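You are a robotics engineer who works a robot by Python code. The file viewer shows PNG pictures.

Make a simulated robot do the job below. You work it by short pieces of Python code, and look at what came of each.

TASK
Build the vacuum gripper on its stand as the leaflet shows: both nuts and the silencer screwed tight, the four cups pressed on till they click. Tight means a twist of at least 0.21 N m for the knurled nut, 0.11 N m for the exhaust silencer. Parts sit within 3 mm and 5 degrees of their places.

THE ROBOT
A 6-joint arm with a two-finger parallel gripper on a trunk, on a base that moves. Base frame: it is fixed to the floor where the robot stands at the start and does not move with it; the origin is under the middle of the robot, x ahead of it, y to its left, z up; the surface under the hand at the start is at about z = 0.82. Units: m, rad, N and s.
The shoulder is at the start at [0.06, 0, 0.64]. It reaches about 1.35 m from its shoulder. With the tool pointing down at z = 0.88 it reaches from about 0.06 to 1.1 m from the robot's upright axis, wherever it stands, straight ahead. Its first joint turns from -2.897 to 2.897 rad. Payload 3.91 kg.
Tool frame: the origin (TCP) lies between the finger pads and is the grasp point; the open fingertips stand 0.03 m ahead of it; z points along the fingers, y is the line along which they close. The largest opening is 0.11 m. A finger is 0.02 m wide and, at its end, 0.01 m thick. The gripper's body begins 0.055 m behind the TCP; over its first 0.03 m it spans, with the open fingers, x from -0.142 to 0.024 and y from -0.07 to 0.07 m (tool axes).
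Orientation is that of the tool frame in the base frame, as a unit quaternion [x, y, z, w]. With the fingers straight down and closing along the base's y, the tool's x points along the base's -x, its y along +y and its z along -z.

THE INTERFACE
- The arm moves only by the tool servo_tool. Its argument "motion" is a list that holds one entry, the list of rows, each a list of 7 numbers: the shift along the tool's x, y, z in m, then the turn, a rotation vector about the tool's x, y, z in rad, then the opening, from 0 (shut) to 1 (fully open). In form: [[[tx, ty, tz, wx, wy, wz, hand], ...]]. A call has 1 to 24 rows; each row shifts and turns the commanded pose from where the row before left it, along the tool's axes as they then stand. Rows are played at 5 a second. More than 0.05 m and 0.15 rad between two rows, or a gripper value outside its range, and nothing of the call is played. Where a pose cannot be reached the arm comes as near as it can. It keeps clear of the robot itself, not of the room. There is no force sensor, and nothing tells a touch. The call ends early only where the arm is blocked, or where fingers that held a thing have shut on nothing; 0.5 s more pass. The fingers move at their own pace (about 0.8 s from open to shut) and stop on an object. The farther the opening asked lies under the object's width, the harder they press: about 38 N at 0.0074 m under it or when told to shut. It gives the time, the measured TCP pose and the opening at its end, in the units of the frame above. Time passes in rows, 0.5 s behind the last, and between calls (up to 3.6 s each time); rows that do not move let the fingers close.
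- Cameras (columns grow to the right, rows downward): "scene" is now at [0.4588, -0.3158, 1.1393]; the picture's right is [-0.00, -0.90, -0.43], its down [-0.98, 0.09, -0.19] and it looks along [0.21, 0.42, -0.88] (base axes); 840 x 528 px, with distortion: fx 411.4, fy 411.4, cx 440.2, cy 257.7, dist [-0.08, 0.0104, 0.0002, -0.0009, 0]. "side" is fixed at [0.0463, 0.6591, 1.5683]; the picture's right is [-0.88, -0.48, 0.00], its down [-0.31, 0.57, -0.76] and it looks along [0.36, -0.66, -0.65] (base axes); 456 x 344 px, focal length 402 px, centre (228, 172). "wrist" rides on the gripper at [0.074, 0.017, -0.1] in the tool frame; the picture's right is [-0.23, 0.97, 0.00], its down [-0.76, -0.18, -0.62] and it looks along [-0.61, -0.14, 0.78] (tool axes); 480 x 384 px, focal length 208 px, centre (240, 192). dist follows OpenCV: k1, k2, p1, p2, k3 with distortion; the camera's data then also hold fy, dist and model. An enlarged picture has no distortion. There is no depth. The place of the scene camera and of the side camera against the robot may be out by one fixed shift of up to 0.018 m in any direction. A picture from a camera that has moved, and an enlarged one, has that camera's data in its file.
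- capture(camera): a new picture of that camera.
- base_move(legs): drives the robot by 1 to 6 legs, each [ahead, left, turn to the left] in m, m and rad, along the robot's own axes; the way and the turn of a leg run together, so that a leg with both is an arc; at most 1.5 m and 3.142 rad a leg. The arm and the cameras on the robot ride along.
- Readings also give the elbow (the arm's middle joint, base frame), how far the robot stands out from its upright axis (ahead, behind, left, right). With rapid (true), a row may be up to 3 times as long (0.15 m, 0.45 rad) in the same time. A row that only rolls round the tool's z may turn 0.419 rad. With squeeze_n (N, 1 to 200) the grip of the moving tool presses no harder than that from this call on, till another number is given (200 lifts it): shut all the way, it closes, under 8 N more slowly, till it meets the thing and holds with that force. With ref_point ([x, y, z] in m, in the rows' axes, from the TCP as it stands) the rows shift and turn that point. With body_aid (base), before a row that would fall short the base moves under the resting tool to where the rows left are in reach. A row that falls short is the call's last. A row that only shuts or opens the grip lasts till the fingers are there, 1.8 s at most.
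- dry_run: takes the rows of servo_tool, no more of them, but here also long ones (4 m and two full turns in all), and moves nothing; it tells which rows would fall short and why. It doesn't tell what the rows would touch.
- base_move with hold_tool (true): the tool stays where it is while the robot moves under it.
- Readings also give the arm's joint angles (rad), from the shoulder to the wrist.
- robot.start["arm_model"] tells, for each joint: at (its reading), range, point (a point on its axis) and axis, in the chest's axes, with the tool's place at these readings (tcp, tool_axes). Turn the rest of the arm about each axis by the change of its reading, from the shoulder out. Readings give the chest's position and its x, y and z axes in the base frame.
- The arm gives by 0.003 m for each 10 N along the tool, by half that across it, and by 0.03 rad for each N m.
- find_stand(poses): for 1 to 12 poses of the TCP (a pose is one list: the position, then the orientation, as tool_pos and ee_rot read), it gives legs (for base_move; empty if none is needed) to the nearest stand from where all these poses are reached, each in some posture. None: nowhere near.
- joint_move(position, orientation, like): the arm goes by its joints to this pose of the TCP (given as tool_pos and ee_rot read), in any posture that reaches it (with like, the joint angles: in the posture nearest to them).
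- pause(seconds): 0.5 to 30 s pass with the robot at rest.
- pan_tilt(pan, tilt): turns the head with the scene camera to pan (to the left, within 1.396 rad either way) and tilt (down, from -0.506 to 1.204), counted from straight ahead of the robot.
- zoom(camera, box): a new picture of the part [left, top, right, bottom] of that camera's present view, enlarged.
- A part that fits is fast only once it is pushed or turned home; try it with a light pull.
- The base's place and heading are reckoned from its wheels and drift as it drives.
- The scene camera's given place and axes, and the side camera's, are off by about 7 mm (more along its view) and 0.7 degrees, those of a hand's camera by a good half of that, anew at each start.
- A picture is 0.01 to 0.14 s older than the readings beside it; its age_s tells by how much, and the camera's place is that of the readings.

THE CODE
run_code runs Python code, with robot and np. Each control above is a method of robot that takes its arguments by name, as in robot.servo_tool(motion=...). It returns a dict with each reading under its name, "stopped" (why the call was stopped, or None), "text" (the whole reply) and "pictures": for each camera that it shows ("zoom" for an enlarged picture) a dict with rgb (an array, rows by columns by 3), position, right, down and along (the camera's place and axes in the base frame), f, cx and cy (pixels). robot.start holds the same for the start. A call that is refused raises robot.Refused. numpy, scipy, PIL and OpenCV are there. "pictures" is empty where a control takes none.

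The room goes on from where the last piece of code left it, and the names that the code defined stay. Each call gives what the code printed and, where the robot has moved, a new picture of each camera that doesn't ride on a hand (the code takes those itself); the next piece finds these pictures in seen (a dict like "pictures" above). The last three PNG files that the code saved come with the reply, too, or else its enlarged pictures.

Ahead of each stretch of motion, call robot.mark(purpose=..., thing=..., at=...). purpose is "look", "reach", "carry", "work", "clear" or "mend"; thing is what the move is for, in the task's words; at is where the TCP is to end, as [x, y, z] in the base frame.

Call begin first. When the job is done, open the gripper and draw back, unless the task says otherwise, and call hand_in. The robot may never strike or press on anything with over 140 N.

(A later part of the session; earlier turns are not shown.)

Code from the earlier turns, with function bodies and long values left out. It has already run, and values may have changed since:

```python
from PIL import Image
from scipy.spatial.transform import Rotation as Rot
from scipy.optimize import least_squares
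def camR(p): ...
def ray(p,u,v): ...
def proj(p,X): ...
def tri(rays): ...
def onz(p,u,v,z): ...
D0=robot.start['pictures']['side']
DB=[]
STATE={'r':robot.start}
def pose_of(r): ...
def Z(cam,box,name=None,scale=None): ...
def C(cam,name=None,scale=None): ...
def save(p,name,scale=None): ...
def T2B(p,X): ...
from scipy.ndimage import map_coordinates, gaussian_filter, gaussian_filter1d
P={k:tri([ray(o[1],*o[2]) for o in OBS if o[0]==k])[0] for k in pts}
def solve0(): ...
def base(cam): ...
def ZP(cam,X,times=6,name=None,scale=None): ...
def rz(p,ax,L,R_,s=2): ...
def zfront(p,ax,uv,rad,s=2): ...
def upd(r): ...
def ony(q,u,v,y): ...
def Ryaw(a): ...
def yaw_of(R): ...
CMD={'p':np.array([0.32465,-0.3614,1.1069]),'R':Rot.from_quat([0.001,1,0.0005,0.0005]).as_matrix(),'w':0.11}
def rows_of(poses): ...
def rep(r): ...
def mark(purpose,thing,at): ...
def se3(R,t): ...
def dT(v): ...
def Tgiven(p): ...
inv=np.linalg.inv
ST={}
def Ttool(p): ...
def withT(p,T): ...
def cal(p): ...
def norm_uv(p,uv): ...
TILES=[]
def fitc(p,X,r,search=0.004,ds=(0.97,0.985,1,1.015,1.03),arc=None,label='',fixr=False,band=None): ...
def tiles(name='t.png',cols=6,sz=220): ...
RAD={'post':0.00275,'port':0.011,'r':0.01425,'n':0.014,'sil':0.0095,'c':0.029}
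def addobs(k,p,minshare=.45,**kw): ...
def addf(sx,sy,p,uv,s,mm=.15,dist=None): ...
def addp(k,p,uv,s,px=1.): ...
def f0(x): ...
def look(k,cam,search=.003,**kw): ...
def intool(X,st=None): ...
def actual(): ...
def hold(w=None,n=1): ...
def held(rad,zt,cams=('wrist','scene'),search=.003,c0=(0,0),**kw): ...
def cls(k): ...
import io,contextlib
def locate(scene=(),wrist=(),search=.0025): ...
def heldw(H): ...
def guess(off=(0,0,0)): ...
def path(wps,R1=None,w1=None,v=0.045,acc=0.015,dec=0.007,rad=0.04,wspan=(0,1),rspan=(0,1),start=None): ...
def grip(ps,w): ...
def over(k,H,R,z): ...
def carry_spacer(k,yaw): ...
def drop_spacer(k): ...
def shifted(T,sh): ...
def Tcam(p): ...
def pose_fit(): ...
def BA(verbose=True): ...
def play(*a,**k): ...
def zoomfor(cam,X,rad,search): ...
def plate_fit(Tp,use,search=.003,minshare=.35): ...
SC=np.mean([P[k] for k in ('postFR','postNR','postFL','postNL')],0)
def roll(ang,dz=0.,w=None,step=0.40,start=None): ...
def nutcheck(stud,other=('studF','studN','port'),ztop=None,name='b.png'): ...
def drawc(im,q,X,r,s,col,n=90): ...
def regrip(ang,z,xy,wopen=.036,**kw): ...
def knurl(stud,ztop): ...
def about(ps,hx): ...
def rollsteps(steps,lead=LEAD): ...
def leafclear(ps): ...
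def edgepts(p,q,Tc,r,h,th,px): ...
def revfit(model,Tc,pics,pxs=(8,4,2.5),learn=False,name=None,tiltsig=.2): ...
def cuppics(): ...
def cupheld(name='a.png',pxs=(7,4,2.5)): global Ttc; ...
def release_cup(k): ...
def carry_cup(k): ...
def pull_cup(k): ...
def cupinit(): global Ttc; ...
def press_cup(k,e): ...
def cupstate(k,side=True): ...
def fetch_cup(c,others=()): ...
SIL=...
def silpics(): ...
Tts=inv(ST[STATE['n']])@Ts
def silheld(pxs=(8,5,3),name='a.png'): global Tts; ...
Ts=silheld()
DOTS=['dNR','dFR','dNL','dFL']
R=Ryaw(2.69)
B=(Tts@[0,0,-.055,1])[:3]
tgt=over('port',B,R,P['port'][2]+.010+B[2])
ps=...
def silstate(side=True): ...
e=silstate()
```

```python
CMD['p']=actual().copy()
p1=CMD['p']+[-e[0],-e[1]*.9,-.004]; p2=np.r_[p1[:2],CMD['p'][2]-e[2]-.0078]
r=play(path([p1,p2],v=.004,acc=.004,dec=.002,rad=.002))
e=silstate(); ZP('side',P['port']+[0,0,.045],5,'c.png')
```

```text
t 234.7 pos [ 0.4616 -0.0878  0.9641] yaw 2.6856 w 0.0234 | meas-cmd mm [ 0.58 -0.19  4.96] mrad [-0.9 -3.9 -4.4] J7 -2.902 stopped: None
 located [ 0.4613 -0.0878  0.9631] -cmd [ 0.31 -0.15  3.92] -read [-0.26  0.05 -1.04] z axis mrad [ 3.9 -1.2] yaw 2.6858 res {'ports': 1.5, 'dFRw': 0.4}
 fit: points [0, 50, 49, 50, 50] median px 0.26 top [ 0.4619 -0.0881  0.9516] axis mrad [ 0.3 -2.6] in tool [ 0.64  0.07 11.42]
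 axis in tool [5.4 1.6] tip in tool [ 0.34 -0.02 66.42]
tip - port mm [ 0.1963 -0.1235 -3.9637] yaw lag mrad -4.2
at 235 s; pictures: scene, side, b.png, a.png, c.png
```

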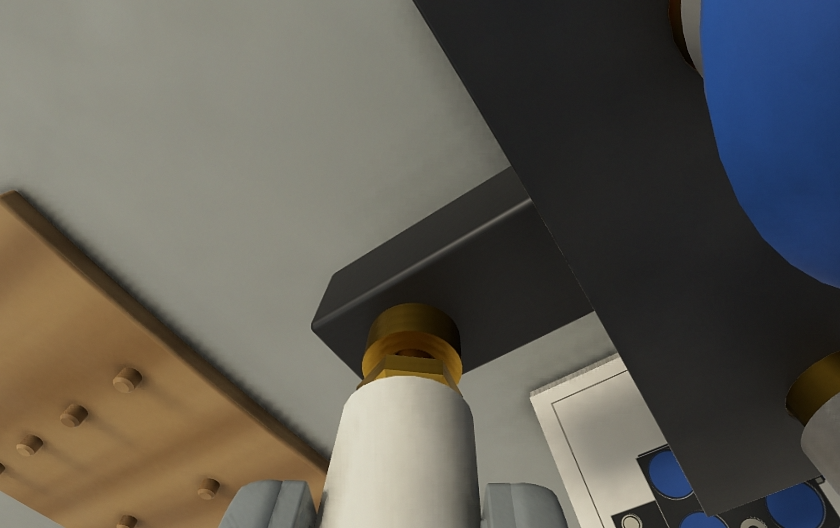

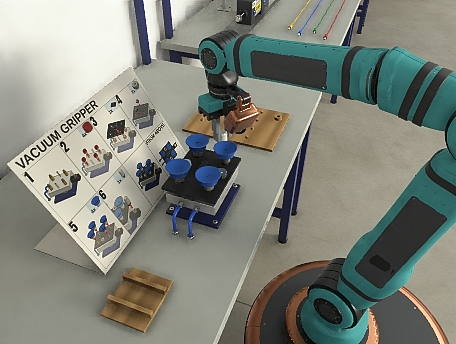

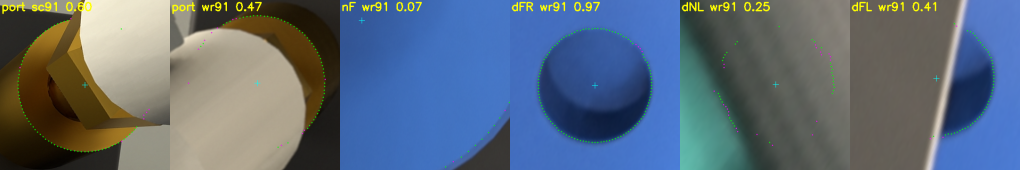

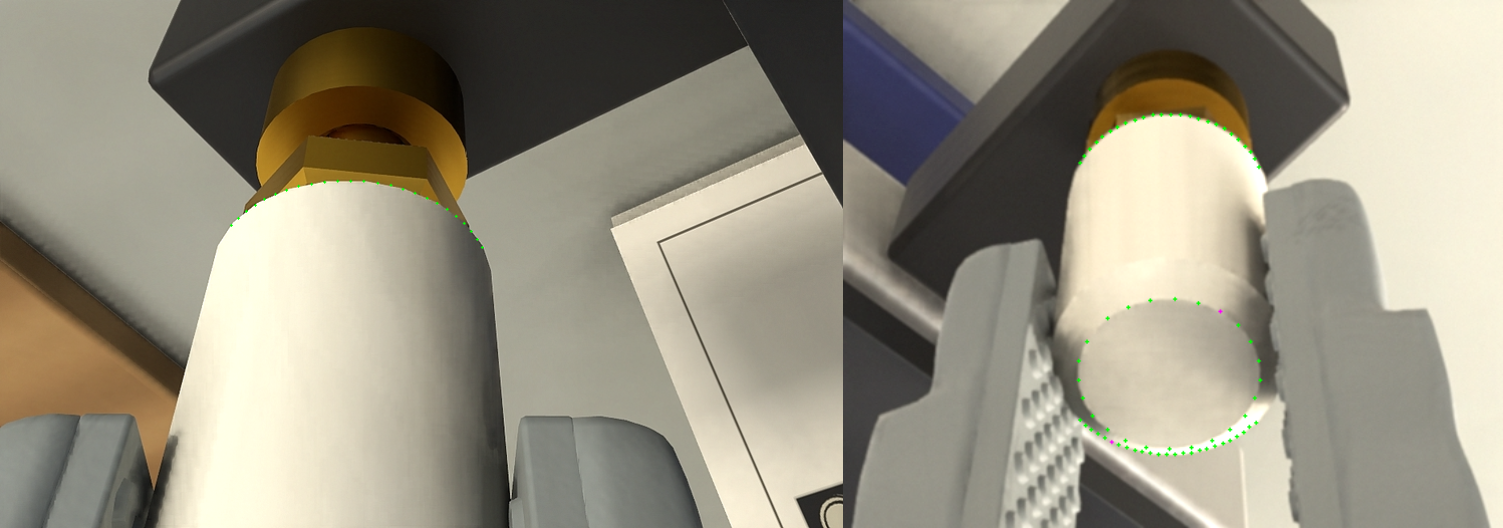

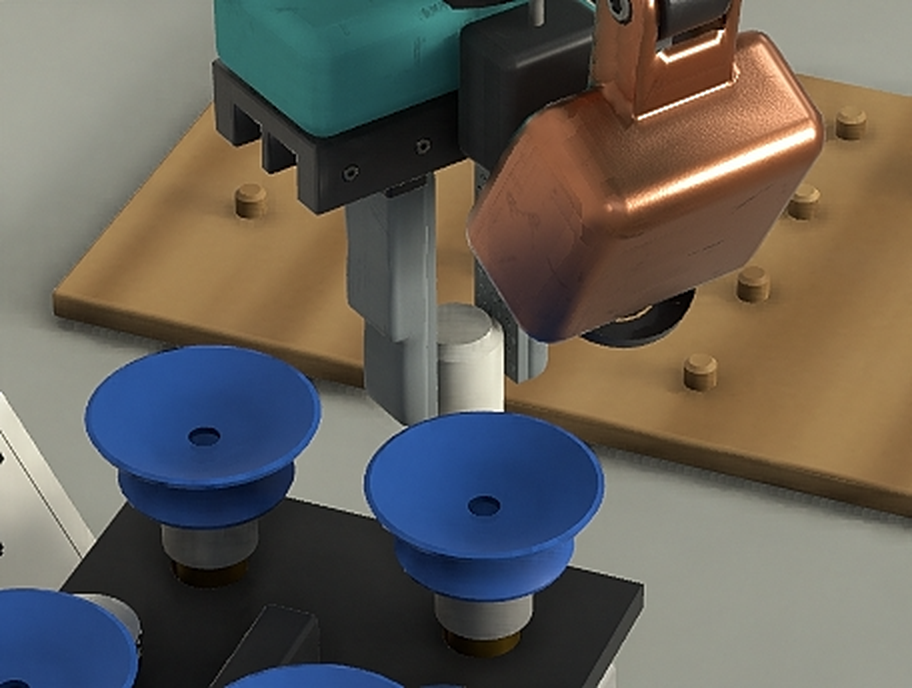

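```python
pp=DB[-1]; q=cal(pp); L_=ony(q,645/2,347/2,0); print('lens',L_,'corner',ony(q,545/2,342/2,-.035),ony(q,545/2,342/2,-.045))
assert L_[2]<-.02
mark('work','exhaust silencer',np.r_[P['port'][:2],.957])
hx=intool(np.r_[P['port'][:2],.94]); print(hx*1e3)
r=play(about(roll(5.8,dz=0.0002,step=.415),[.0005,0]))
e=silstate(); ZP('side',P['port']+[0,0,.045],5,'c.png')
```

```text
lens [-0.0803  0.     -0.0278] corner [-0.0879 -0.035  -0.0479] [-0.1017 -0.045  -0.0601]
[ 0.2813 -0.0709 23.0629]
t 238.3 pos [ 0.4629 -0.0889  0.9631] yaw -3.1116 w 0.0234 | meas-cmd mm [ 1.93 -1.06  3.76] mrad [-4.  -2.1 -1.6] J7 2.897 stopped: None
 located [ 0.4613 -0.0879  0.9619] -cmd [ 0.33 -0.07  2.6 ] -read [-1.59  0.99 -1.16] z axis mrad [ 0.9 -2.8] yaw -3.1080 res {'dNRw': 0.7, 'ports': 1.4, 'dFRw': 1.2, 'dNLw': 0.3}
 fit: points [0, 50, 49, 50, 50] median px 0.25 top [ 0.462  -0.088   0.9506] axis mrad [ 5. -2.] in tool [ 0.66  0.13 11.35]
 axis in tool [5.7 5. ] tip in tool [ 0.35 -0.15 66.35]
tip - port mm [-0.0004 -0.0948 -5.0227] yaw lag mrad 2.0
at 238 s; pictures: scene, side, b.png, a.png, c.png
```

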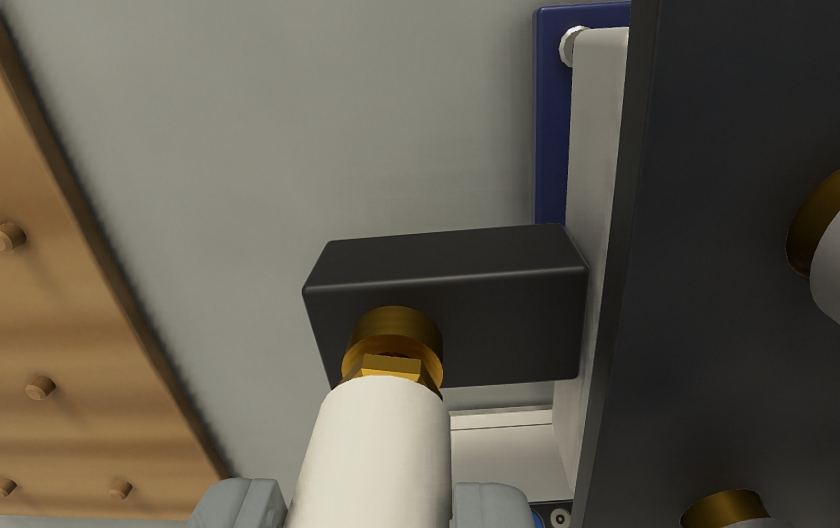

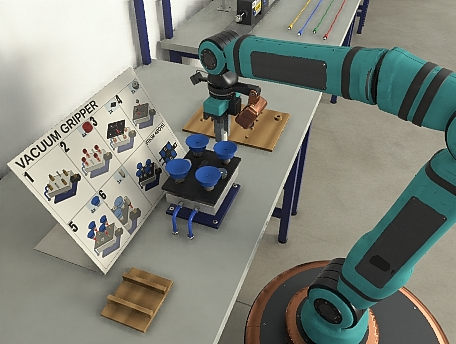

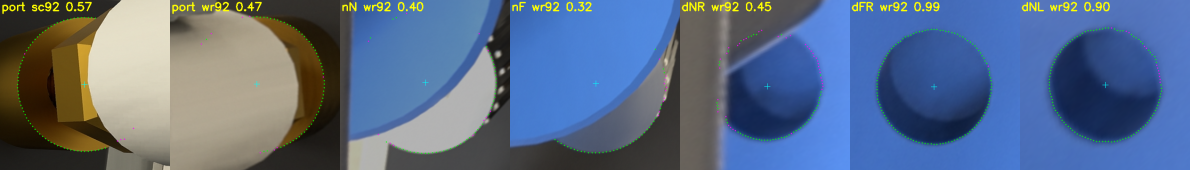

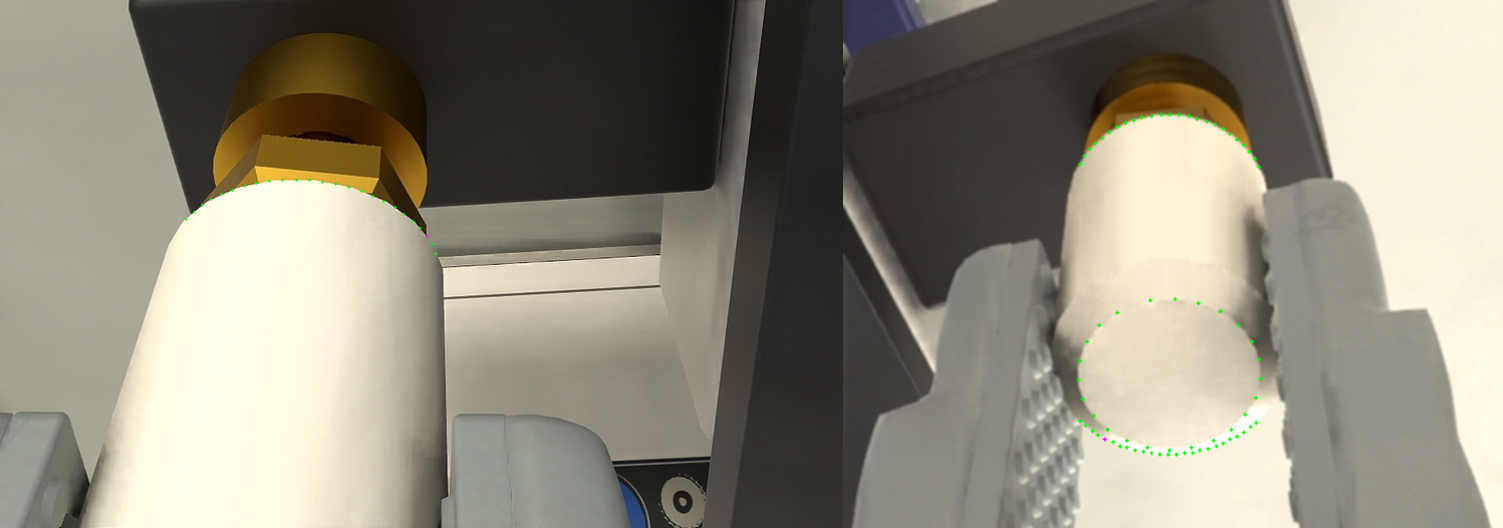

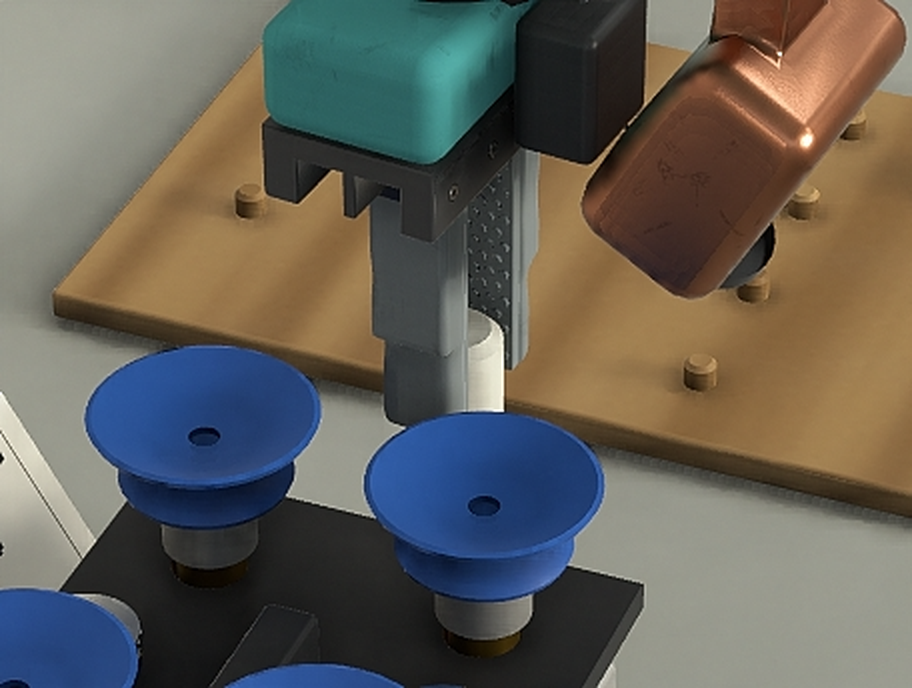

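```python
ps_=Z('scene',[260,290,620,528]); q=cal(ps_); k_=528/ps_['rgb'].shape[0]; Ts=ST[STATE['n']]@Tts
def hexz(q,A,B,k_,ax):
    def f(z):
        a,b=onz(q,A[0]/k_,A[1]/k_,z[0]),onz(q,B[0]/k_,B[1]/k_,z[0]); s=np.linalg.norm(a-b)
        return [np.linalg.norm((a-ax)[:2])-s,np.linalg.norm((b-ax)[:2])-s]
    z=least_squares(f,[.905],x_scale=1e-3,xtol=1e-12,ftol=1e-14,gtol=1e-15).x[0]; a,b=onz(q,A[0]/k_,A[1]/k_,z),onz(q,B[0]/k_,B[1]/k_,z)
    return round(z,5),round(np.linalg.norm(a-b),5),round(np.arctan2(*(b-a)[[1,0]])%(np.pi/3),3)
print(hexz(q,(262,136),(380,146),k_,P['port']),hexz(q,(254,166),(379,177),k_,P['port']),Ts[2,3],P['port'][2])
def silstate(top):
    global Tts
    guess(); TILES.clear()
    with contextlib.redirect_stdout(io.StringIO()): locate(['port'],DOTS,search=.005)
    TILES.clear(); locate(['port'],DOTS,search=.0015); tiles('b.png',8,170)
    Tts=inv(ST[STATE['n']])@se3(np.eye(3),np.r_[P['port'][:2],top])
    T=silheld(); print(' top z %.5f'%T[2,3],'yaw lag mrad %.1f'%(Rot.from_matrix(ST[STATE['n']][:3,:3]@CMD['R'].T).as_rotvec()[2]*1e3)); return T[2,3]
SZ=Ts[2,3]
regrip(5.8,SZ+.0115,P['port'][:2],wopen=.034); z0=silstate(SZ); CMD['p']=actual().copy()
hx=intool(np.r_[P['port'][:2],SZ-.01]); print(hx*1e3); assert abs(z0-SZ)<.0005 and abs(hx[0])<.002 and np.abs((ST[STATE['n']]@Tts)[:2,2]).max()<.03
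r=play(about(roll(5.8,dz=-.0012,step=.415),hx[:2])); SZ=silstate(SZ-.0011)
```

```text
(np.float64(0.90556), np.float64(0.01094), np.float64(0.456)) (np.float64(0.90958), np.float64(0.01106), np.float64(0.449)) 0.9505838321725902 0.9006072995634616
t 242.9 pos [ 0.4623 -0.0875  0.9624] yaw 2.6919 w 0.0233 | meas-cmd mm [0.59 0.34 0.32] mrad [-3.5  2.8  1.9] J7 -2.906 stopped: None
 located [ 0.4624 -0.0881  0.9618] -cmd [ 0.74 -0.21 -0.28] -read [ 0.15 -0.55 -0.6 ] z axis mrad [-2.3 -3.9] yaw 2.6928 res {'ports': 1.5, 'dFRw': 0.6}
 fit: points [0, 50, 50, 50, 50] median px 0.26 top [ 0.462  -0.088   0.9505] axis mrad [ 3.5 -1.3] in tool [-0.37  0.1  11.34]
 axis in tool [3.3 4.2] tip in tool [-0.56 -0.13 66.34]
 top z 0.95046 yaw lag mrad 2.8
[-0.7507  0.0344 21.2171]
t 246.5 pos [ 0.4614 -0.0886  0.961 ] yaw -3.1156 w 0.0233 | meas-cmd mm [-1.11 -0.9   0.4 ] mrad [-2.  -0.  -5.6] J7 2.899 stopped: None
 located [ 0.4624 -0.088   0.9606] -cmd [-0.14 -0.26  0.  ] -read [ 0.97  0.64 -0.4 ] z axis mrad [ 0.3 -0.9] yaw -3.1127 res {'ports': 1.5, 'dFRw': 1.0, 'dNLw': 0.3}
 fit: points [0, 50, 48, 50, 50] median px 0.24 top [ 0.4621 -0.0881  0.9493] axis mrad [ 4.9 -3.3] in tool [-0.31  0.11 11.32]
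 axis in tool [5.  4.4] tip in tool [-0.59 -0.14 66.32]
 top z 0.94928 yaw lag mrad -2.7
at 246 s; pictures: scene, side, b.png, a.png
```

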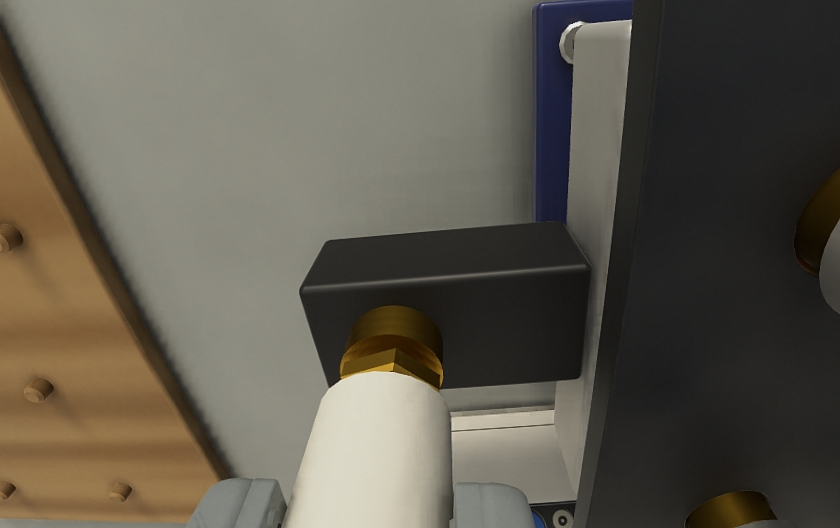

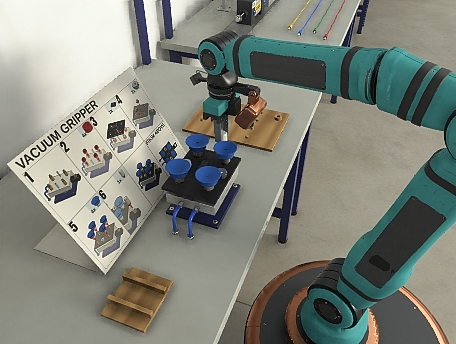

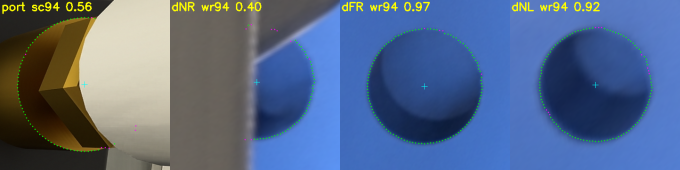

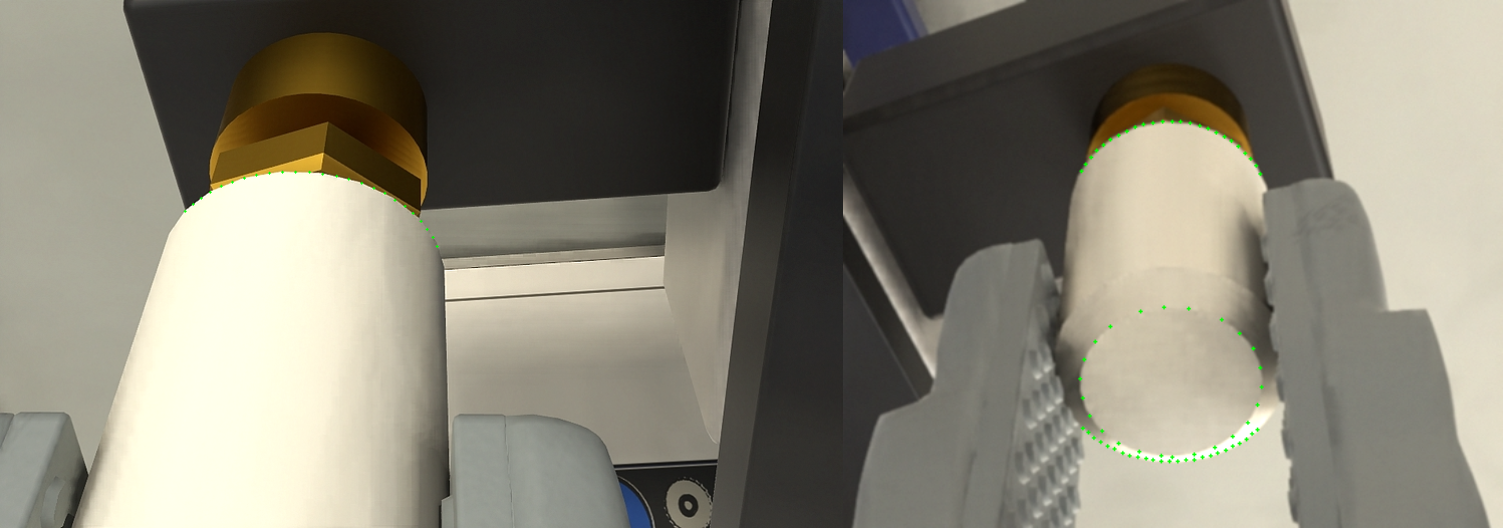

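```python
for i in range(3):
    regrip(5.8,SZ+.012,P['port'][:2],wopen=.034,quiet=True); z0=silstate(SZ); CMD['p']=actual().copy()
    hx=intool(np.r_[P['port'][:2],SZ-.01]); print(hx*1e3); assert abs(z0-SZ)<.0005 and abs(hx[0])<.002 and actual()[2]>.954
    if i==2: silheld(name='c.png')
    r=play(about(roll(5.8,dz=-.0012,step=.415),hx[:2]*.7),quiet=True); SZ=silstate(SZ-.00115); print('sank',z0-SZ); assert i==2 or abs(z0-SZ-.00115)<.0004
```

```text
located [ 0.4615 -0.0878  0.9605] -cmd [-0.2   0.02 -0.83] -read [ 1.31 -0.22 -0.34] z axis mrad [-1.  2.] yaw 2.6904 res {'ports': 1.4, 'dFRw': 0.5}
 fit: points [0, 50, 50, 50, 50] median px 0.21 top [ 0.462  -0.0881  0.9493] axis mrad [ 2.5 -2.7] in tool [ 0.61  0.05 11.2 ]
 axis in tool [1.7 0. ] tip in tool [ 0.52  0.05 66.2 ]
 top z 0.94925 yaw lag mrad 0.4
[ 0.2225 -0.0394 21.1715]
 located [ 0.4614 -0.0881  0.9592] -cmd [-0.06 -0.24 -0.04] -read [ 0.55  0.06 -0.38] z axis mrad [-0.6  3.8] yaw -3.1117 res {'ports': 1.4, 'dFRw': 0.9, 'dNLw': 0.4}
 fit: points [0, 50, 50, 50, 50] median px 0.24 top [ 0.4621 -0.0881  0.948 ] axis mrad [ 3.4 -4.2] in tool [ 0.64  0.04 11.18]
 axis in tool [2.7 0.5] tip in tool [ 0.49  0.02 66.18]
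 top z 0.94803 yaw lag mrad -1.7
sank 0.0012180973707042186
 located [ 0.4617 -0.0878  0.9603] -cmd [-0.05  0.01  0.28] -read [ 0.06  0.97 -0.19] z axis mrad [-0.5 -2. ] yaw 2.6919 res {'ports': 1.6, 'dFRw': 0.4}
 fit: points [0, 50, 50, 50, 50] median px 0.24 top [ 0.4621 -0.0882  0.948 ] axis mrad [ 1.8 -3.9] in tool [ 0.54  0.12 12.35]
 axis in tool [3.7 4.7] tip in tool [ 0.34 -0.14 67.35]
 top z 0.94796 yaw lag mrad 1.9
[ 0.0365 -0.0564 22.278 ]
 located [ 0.4615 -0.0881  0.9592] -cmd [-0.15 -0.22  0.04] -read [-0.57  0.53 -0.95] z axis mrad [1.1 0.9] yaw -3.1090 res {'ports': 1.6, 'dFRw': 1.0, 'dNLw': 0.5}
 fit: points [0, 50, 50, 50, 50] median px 0.24 top [ 0.4621 -0.0881  0.9468] axis mrad [ 2.7 -4.8] in tool [ 0.56  0.1  12.34]
 axis in tool [3.6 4. ] tip in tool [ 0.36 -0.12 67.34]
 top z 0.94682 yaw lag mrad 1.0
sank 0.0011417360656182929
 located [ 0.4606 -0.0876  0.9593] -cmd [-1.06  0.23  0.52] -read [-0.55  0.59 -1.46] z axis mrad [3.1 3.3] yaw 2.6906 res {'ports': 1.3, 'dFRw': 0.5}
 fit: points [0, 50, 49, 50, 50] median px 0.25 top [ 0.4619 -0.0882  0.9468] axis mrad [-0.7 -4.7] in tool [ 1.38  0.04 12.52]
 axis in tool [2.7 0.2] tip in tool [ 1.23  0.03 67.52]
 top z 0.94682 yaw lag mrad 0.6
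[ 1.0226 -0.1608 22.5272]
 fit: points [0, 50, 48, 50, 50] median px 0.25 top [ 0.4619 -0.0882  0.9468] axis mrad [-0.5 -4.9] in tool [ 1.38  0.05 12.52]
 axis in tool [3.  0.3] tip in tool [ 1.22  0.03 67.52]
 located [ 0.4614 -0.0881  0.9577] -cmd [ 0.79 -0.16 -0.49] -read [ 1.02  0.28 -0.74] z axis mrad [-1.4  2.2] yaw -3.1108 res {'ports': 1.4, 'dFRw': 1.0, 'dNLw': 0.2}
 fit: points [0, 50, 50, 50, 50] median px 0.24 top [ 0.462  -0.0881  0.9465] axis mrad [ 2.9 -4.7] in tool [ 0.64  0.05 11.19]
 axis in tool [1.5 2.5] tip in tool [ 0.55 -0.09 66.19]
 top z 0.94646 yaw lag mrad -0.8
sank 0.0003567755642760462
at 272 s; pictures: scene, side, c.png, b.png, a.png
```

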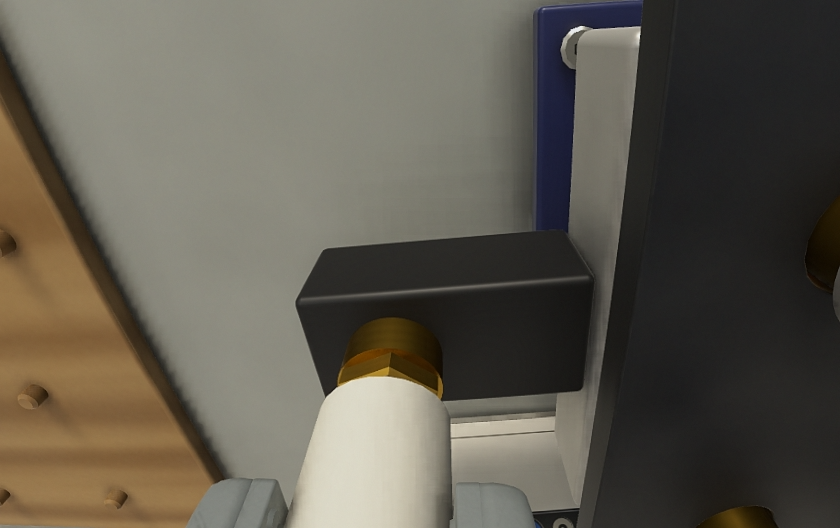

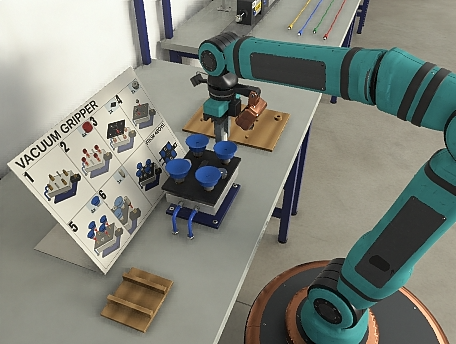

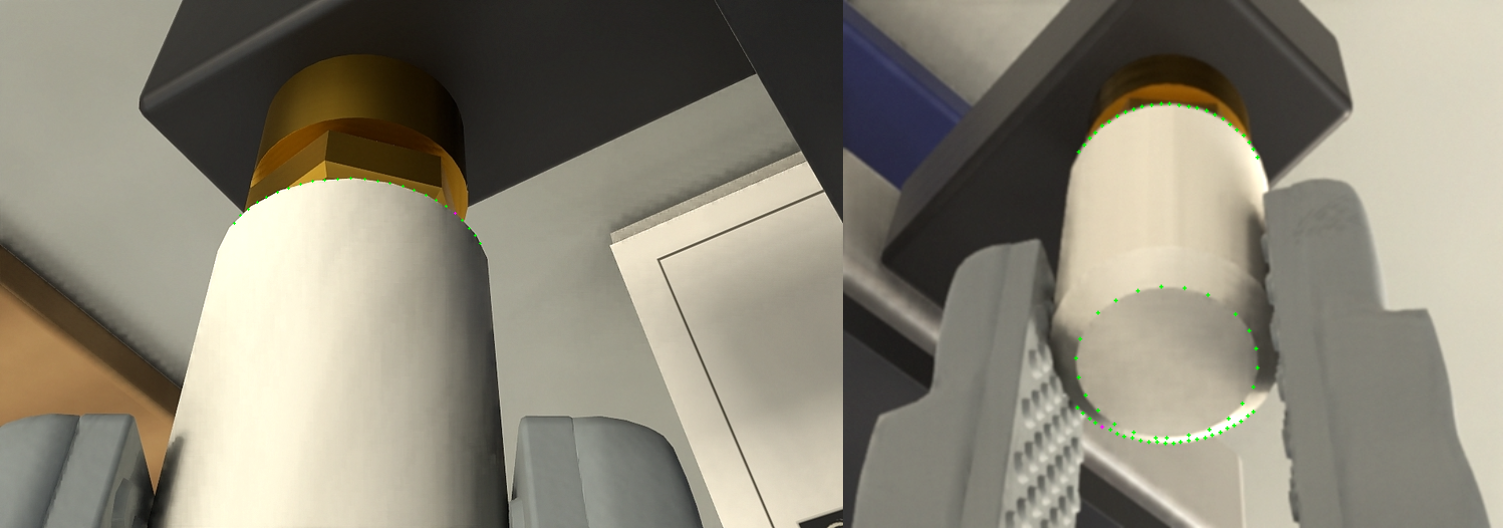

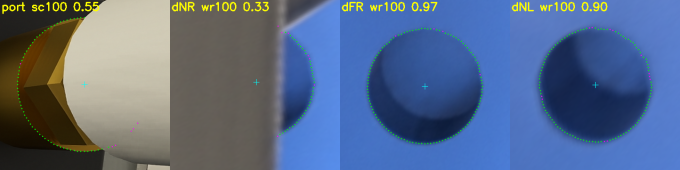

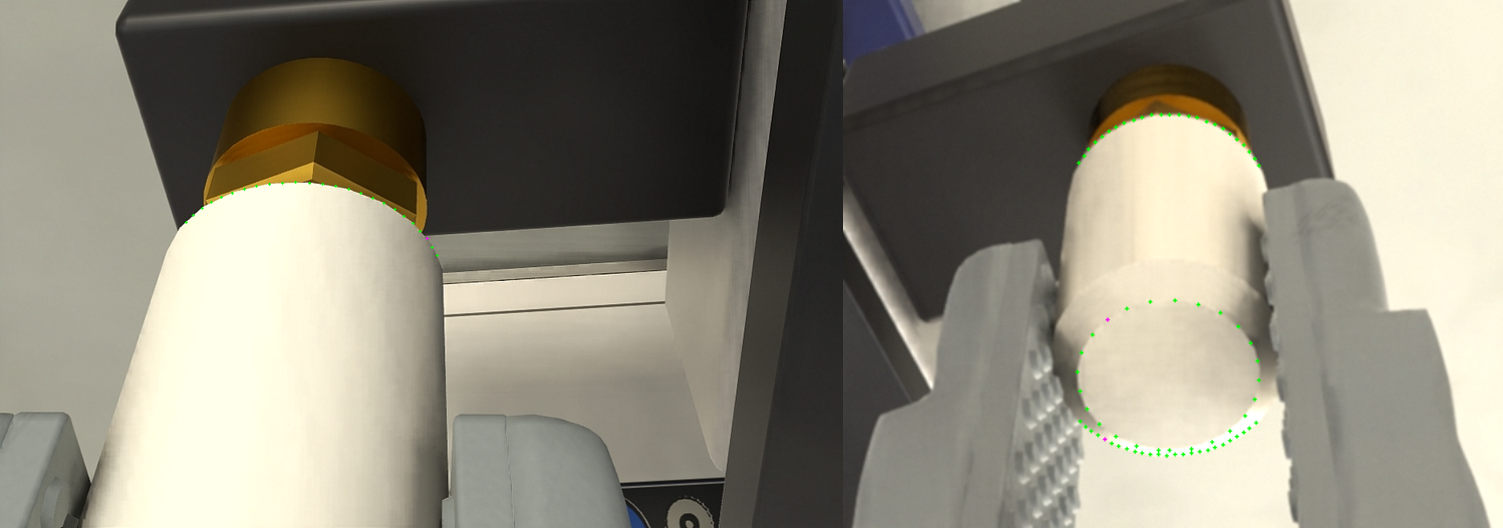

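```python
def hexphase(p,top):
    q=cal(p); g=gaussian_filter(p['rgb'].astype(float),(1,1,0)); X=np.r_[P['port'][:2],0]; a0=np.arctan2(*(q['position']-X)[[1,0]]); best=[]
    for ph in np.arange(0,np.pi/3,.002):
        sc=0;n=0
        for j in range(-8,9):
            a=ph+j*np.pi/3
            if abs(a-a0)>.8: continue
            zs=np.linspace(top-.0445,top-.0415,12)
            A=proj(q,np.c_[X[0]+.011*np.cos(a)+0*zs,X[1]+.011*np.sin(a)+0*zs,zs])-.5
            sc+=sum(np.abs(map_coordinates(g[...,k],[A[:,1],A[:,0]+1.5],order=1)-map_coordinates(g[...,k],[A[:,1],A[:,0]-1.5],order=1)).mean() for k in range(3)); n+=1
        best.append((sc/n,ph))
    return np.round(max(best),3)
for st_,top in ((91,.9517),(92,.9505),(93,.9505),(94,.9493),(95,.9493),(96,.9481),(97,.9481),(98,.9469),(99,.9469),(100,.9465)):
    pz=[p for p in DB if p['st']==st_ and p['cam']=='scene'][-1]; print(st_,hexphase(pz,top))
Z('scene',[330,310,460,410],'a.png')
```

```text
91 [15.628  0.818]
92 [58.825  0.446]
93 [131.348   0.434]
94 [74.456  0.918]
95 [31.682  0.914]
96 [46.067  0.35 ]
97 [129.839   0.344]
98 [100.974   0.83 ]
99 [66.287  0.822]
100 [66.822  0.998]
at 272 s; pictures: a.png
```

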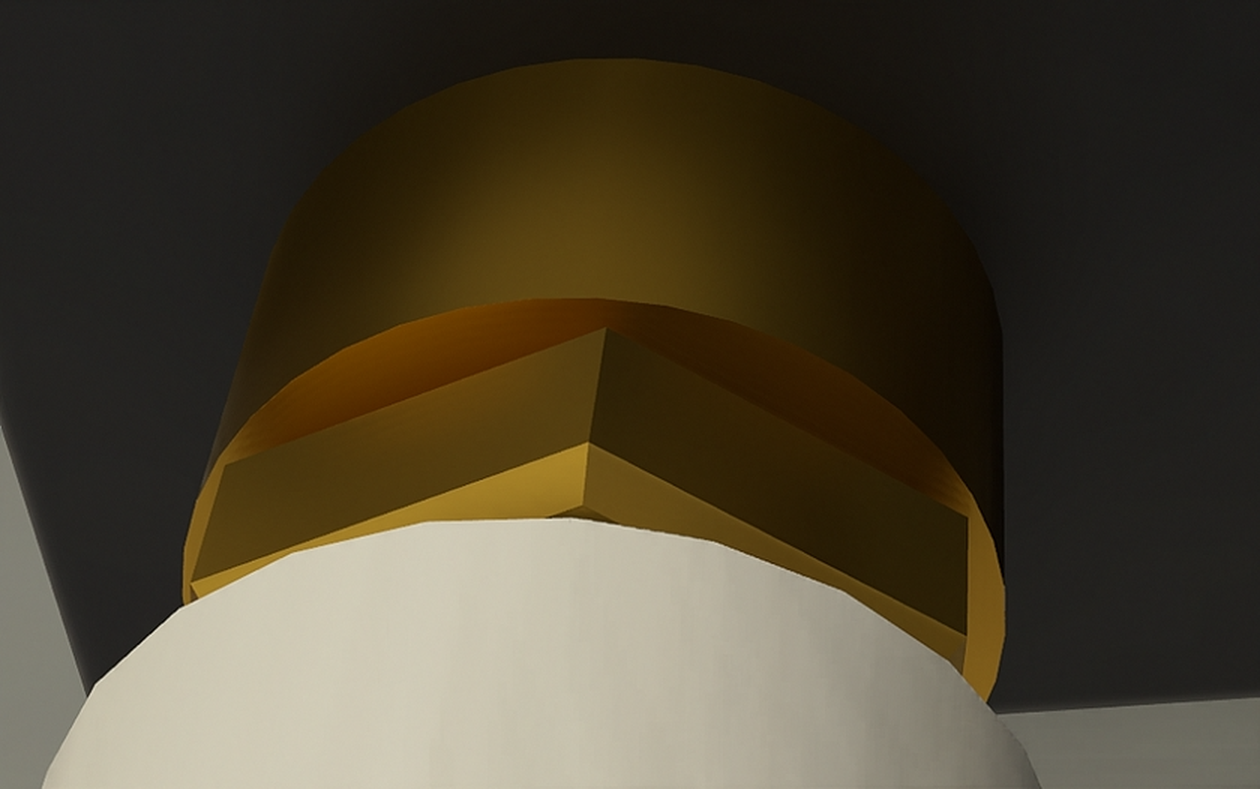

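```python
print(STATE['r']['joint angles'])
r=play(hold(0.)+rollsteps([.02,.025,.02],lead=0),squeeze_n=200); SZ=silstate(SZ)
print(hexphase(Z('scene',[260,290,620,528]),SZ))
```

```text
[0.218, -0.311, 0.0, 2.065, 0.002, 1.388, 2.892]
t 272.8 pos [ 0.4602 -0.0883  0.9583] yaw 3.1116 w 0.0235 | meas-cmd mm [-0.43 -0.34  0.16] mrad [-0.  -2.   3.4] J7 2.953 stopped: None
 located [ 0.461  -0.088   0.9576] -cmd [ 0.41 -0.07 -0.51] -read [ 0.84  0.27 -0.67] z axis mrad [1.7 1.8] yaw 3.1168 res {'ports': 1.4, 'dFRw': 0.9, 'dNLw': 0.5}
 fit: points [0, 50, 50, 50, 50] median px 0.25 top [ 0.4621 -0.0881  0.9465] axis mrad [ 4.9 -3.7] in tool [ 1.04  0.07 11.13]
 axis in tool [6.6 1.7] tip in tool [ 0.68 -0.02 66.13]
 top z 0.94650 yaw lag mrad 8.6
[58.409  0.996]
at 273 s; pictures: scene, side, b.png, a.png
```

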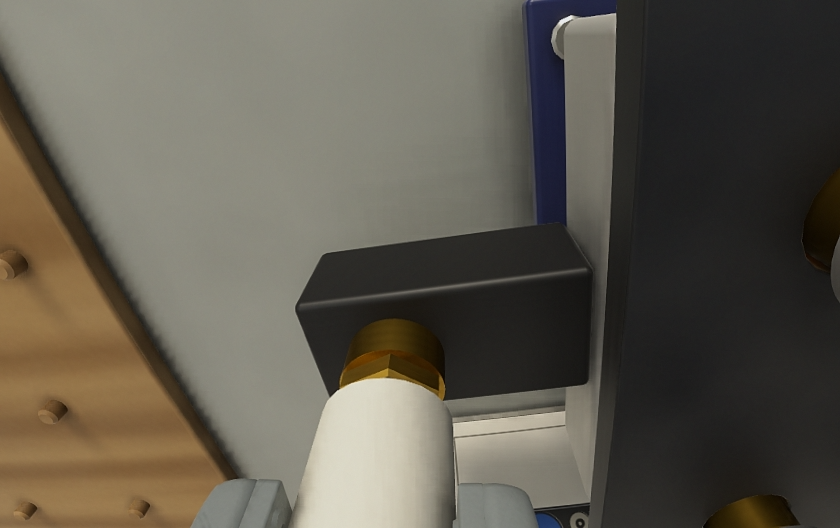

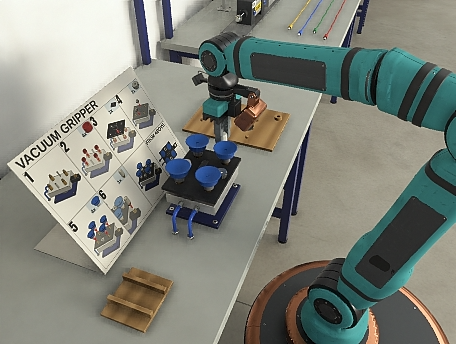

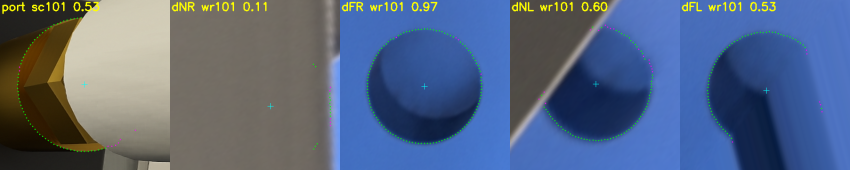

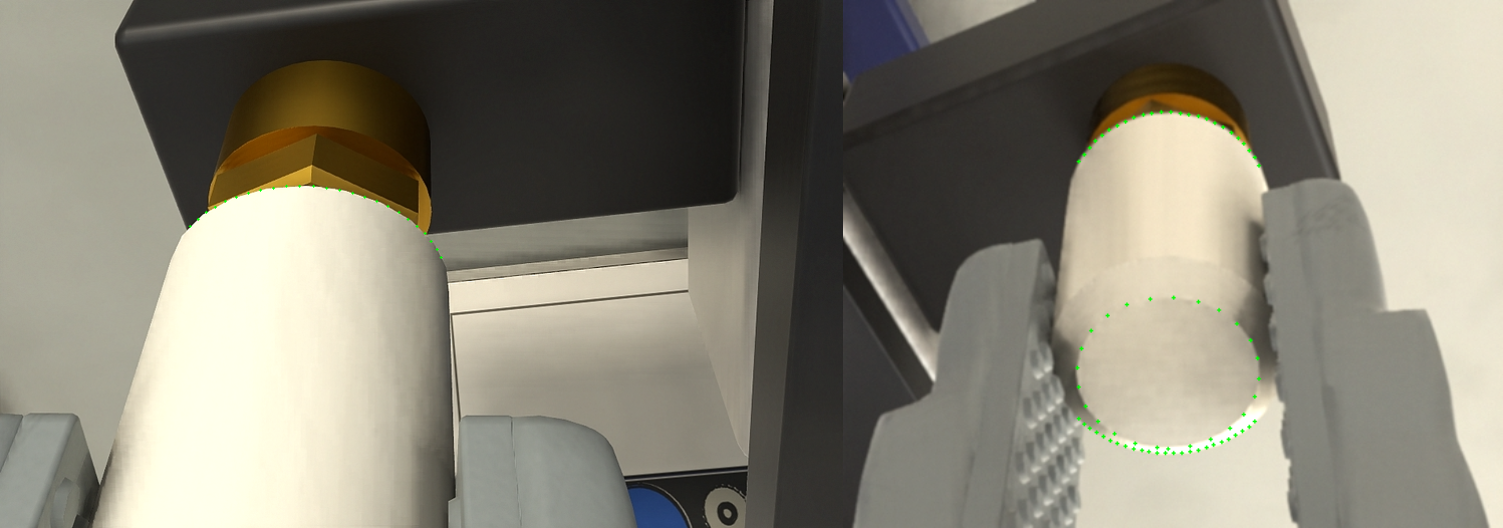

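```python
end=np.array([0.43,-0.16,1.11]); mark('clear','exhaust silencer',end)
r=play(hold(0.036)); SZ=silstate(SZ); print(hexphase(Z('scene',[260,290,620,528]),SZ)); CMD['p']=actual().copy()
ps=path([np.r_[CMD['p'][:2],1.06],end],None,0.11,rad=[(.05,.06)],wspan=(.4,1)); print(leafclear(ps))
r=play(ps); guess()
Df=ZP('side',SC+[0,-.02,-.01],3.2,'a.png'); ZP('wrist',SC+[0,-.03,0],2.2,'b.png'); ZP('scene',SC+[0,-.05,0],1.8,'c.png')
```

```text
t 273.4 pos [ 0.461  -0.0889  0.9591] yaw 3.1016 w 0.0363 | meas-cmd mm [ 0.37 -0.94  0.96] mrad [-0.  -0.  -6.6] J7 2.964 stopped: None
 located [ 0.4622 -0.089   0.9575] -cmd [ 1.53 -1.09 -0.68] -read [ 1.16 -0.15 -1.64] z axis mrad [0.  0.9] yaw 3.1037 res {'ports': 1.6, 'dFRw': 0.7, 'dFLw': 1.0}
 fit: points [0, 50, 50, 50, 50] median px 0.24 top [ 0.4621 -0.0881  0.9464] axis mrad [ 1.4 -2.9] in tool [-0.12 -0.97 11.07]
 axis in tool [1.6 1.9] tip in tool [-0.2  -1.08 66.07]
 top z 0.94639 yaw lag mrad -4.5
[57.463  0.998]
0.101
t 275.5 pos [ 0.428  -0.1595  1.1112] yaw 3.1036 w 0.1081 | meas-cmd mm [-2.   0.5  1.2] mrad [-2.   0.  -4.6] J7 2.772 stopped: None
at 275 s; pictures: scene, side, a.png, b.png, c.png
```

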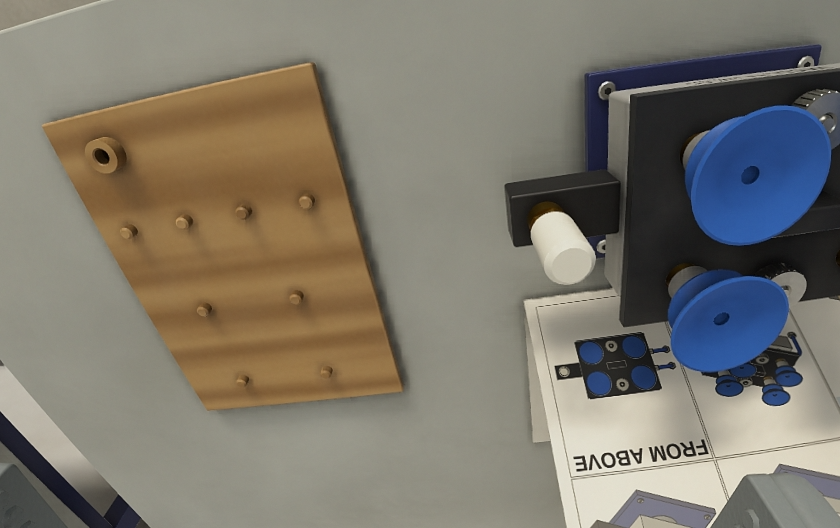

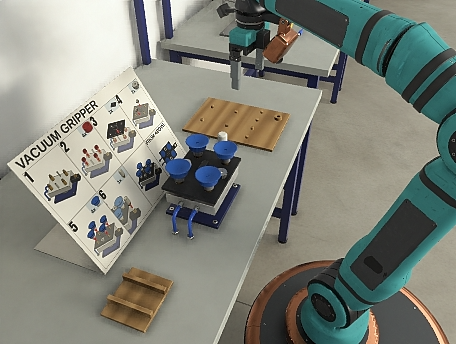

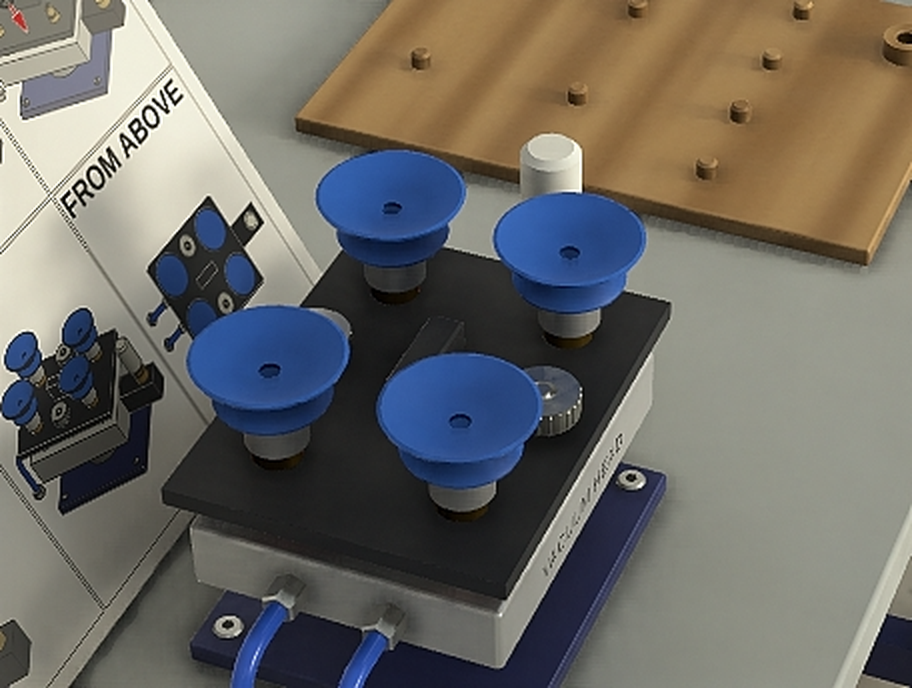

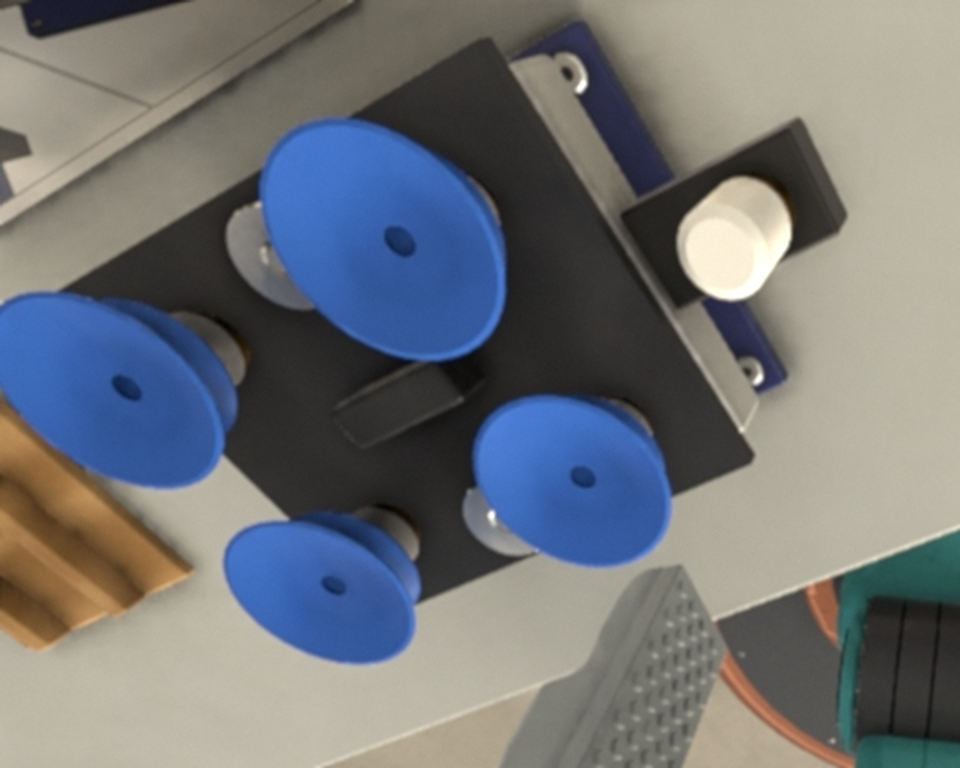

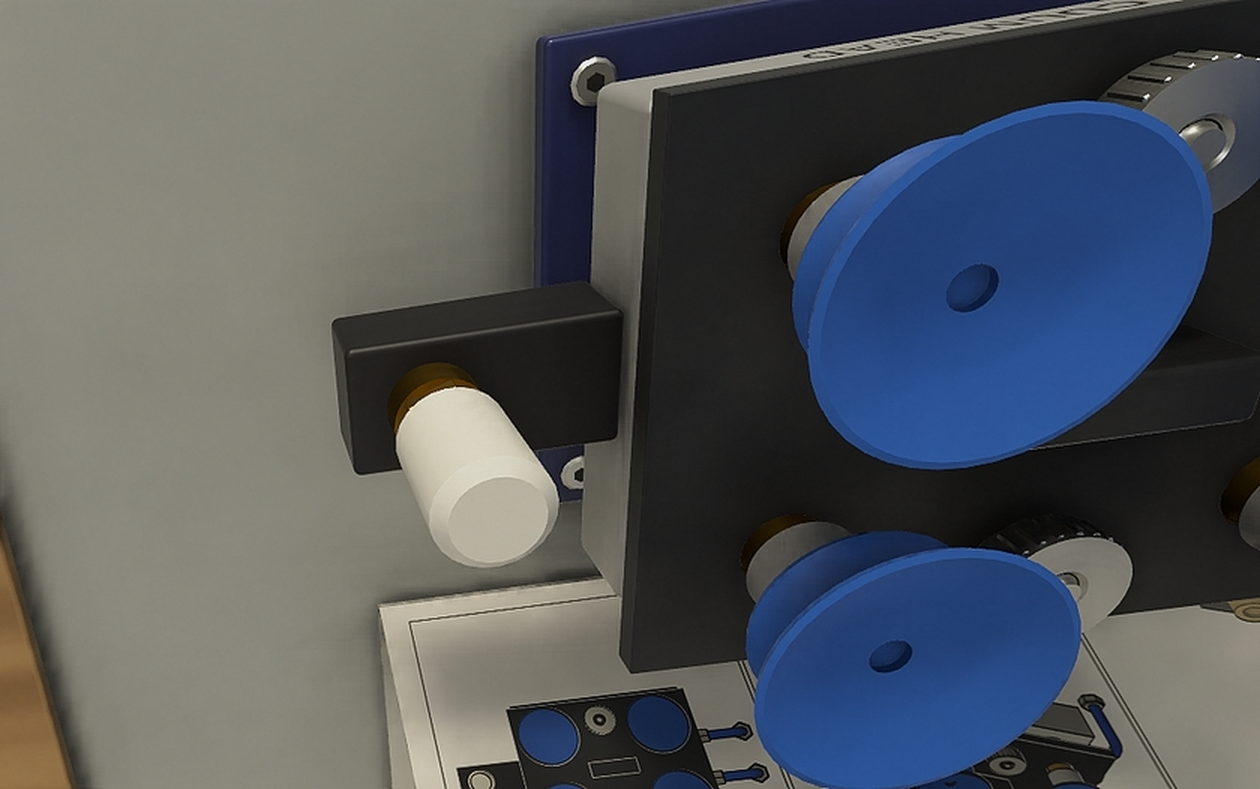

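```python
TILES.clear(); locate(['dNR','dFR'],DOTS,search=.004); TILES.clear()
for k,X,rad,ref in [(d,P[d],.0039,P['post'+d[1:]]) for d in DOTS]+[('sil',np.r_[P['port'][:2],.9465],.0094,P['port'])]:
    rs=[]
    for cam in ('side','wrist'):
        p=ZP(cam,X,6); o=fitc(p,X,rad,search=.002,label=k); c=Tcam(p)[:3,3]; rs.append((c,(o[0]-c)/np.linalg.norm(o[0]-c)))
    Y,er=tri(rs); print(k,'off axis mm',np.round((Y-ref)[:2]*1e3,2),'z %.4f'%Y[2],'expected %.4f'%X[2])
TILES.clear()
now=C('side'); Image.fromarray(np.hstack([D0['rgb'],now['rgb'],np.abs(D0['rgb'].astype(int)-now['rgb']).astype(np.uint8)])).save('a.png')
```

```text
located [ 0.4287 -0.1585  1.1097] -cmd [-1.33  1.48 -0.29] -read [ 0.67  0.98 -1.49] z axis mrad [-2.7 -2. ] yaw 3.1037 res {'dNRs': 0.9, 'dFRs': 0.9, 'dNRw': 0.1, 'dFRw': 0.7, 'dNLw': 0.3, 'dFLw': 0.3}
dNR off axis mm [-0.09 -0.  ] z 0.9557 expected 0.9556
dFR off axis mm [ 0.18 -0.3 ] z 0.9560 expected 0.9556
dNL off axis mm [-0.03 -0.12] z 0.9557 expected 0.9556
dFL off axis mm [ 0.53 -0.35] z 0.9558 expected 0.9556
sil off axis mm [ 0.1 -0.1] z 0.9466 expected 0.9465
at 275 s; pictures: a.png
```

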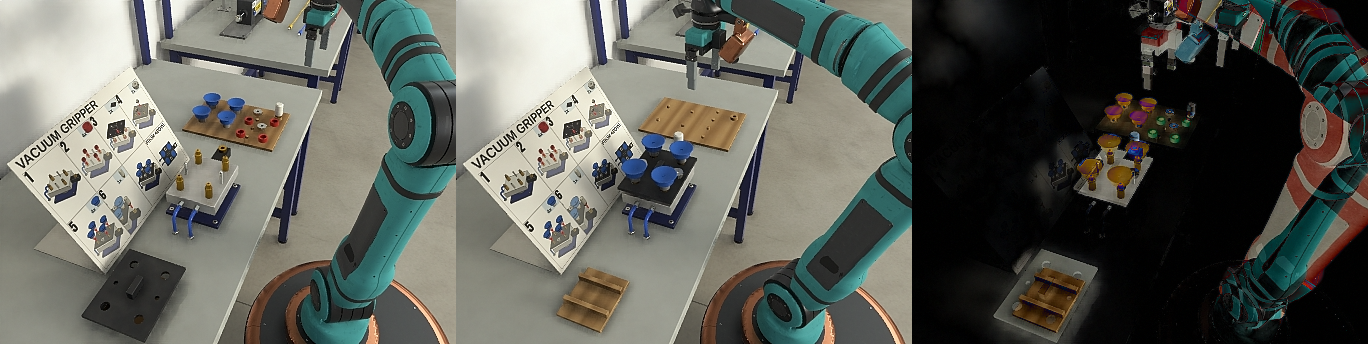

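Request:
hand_in()

```text
Handed in.
```

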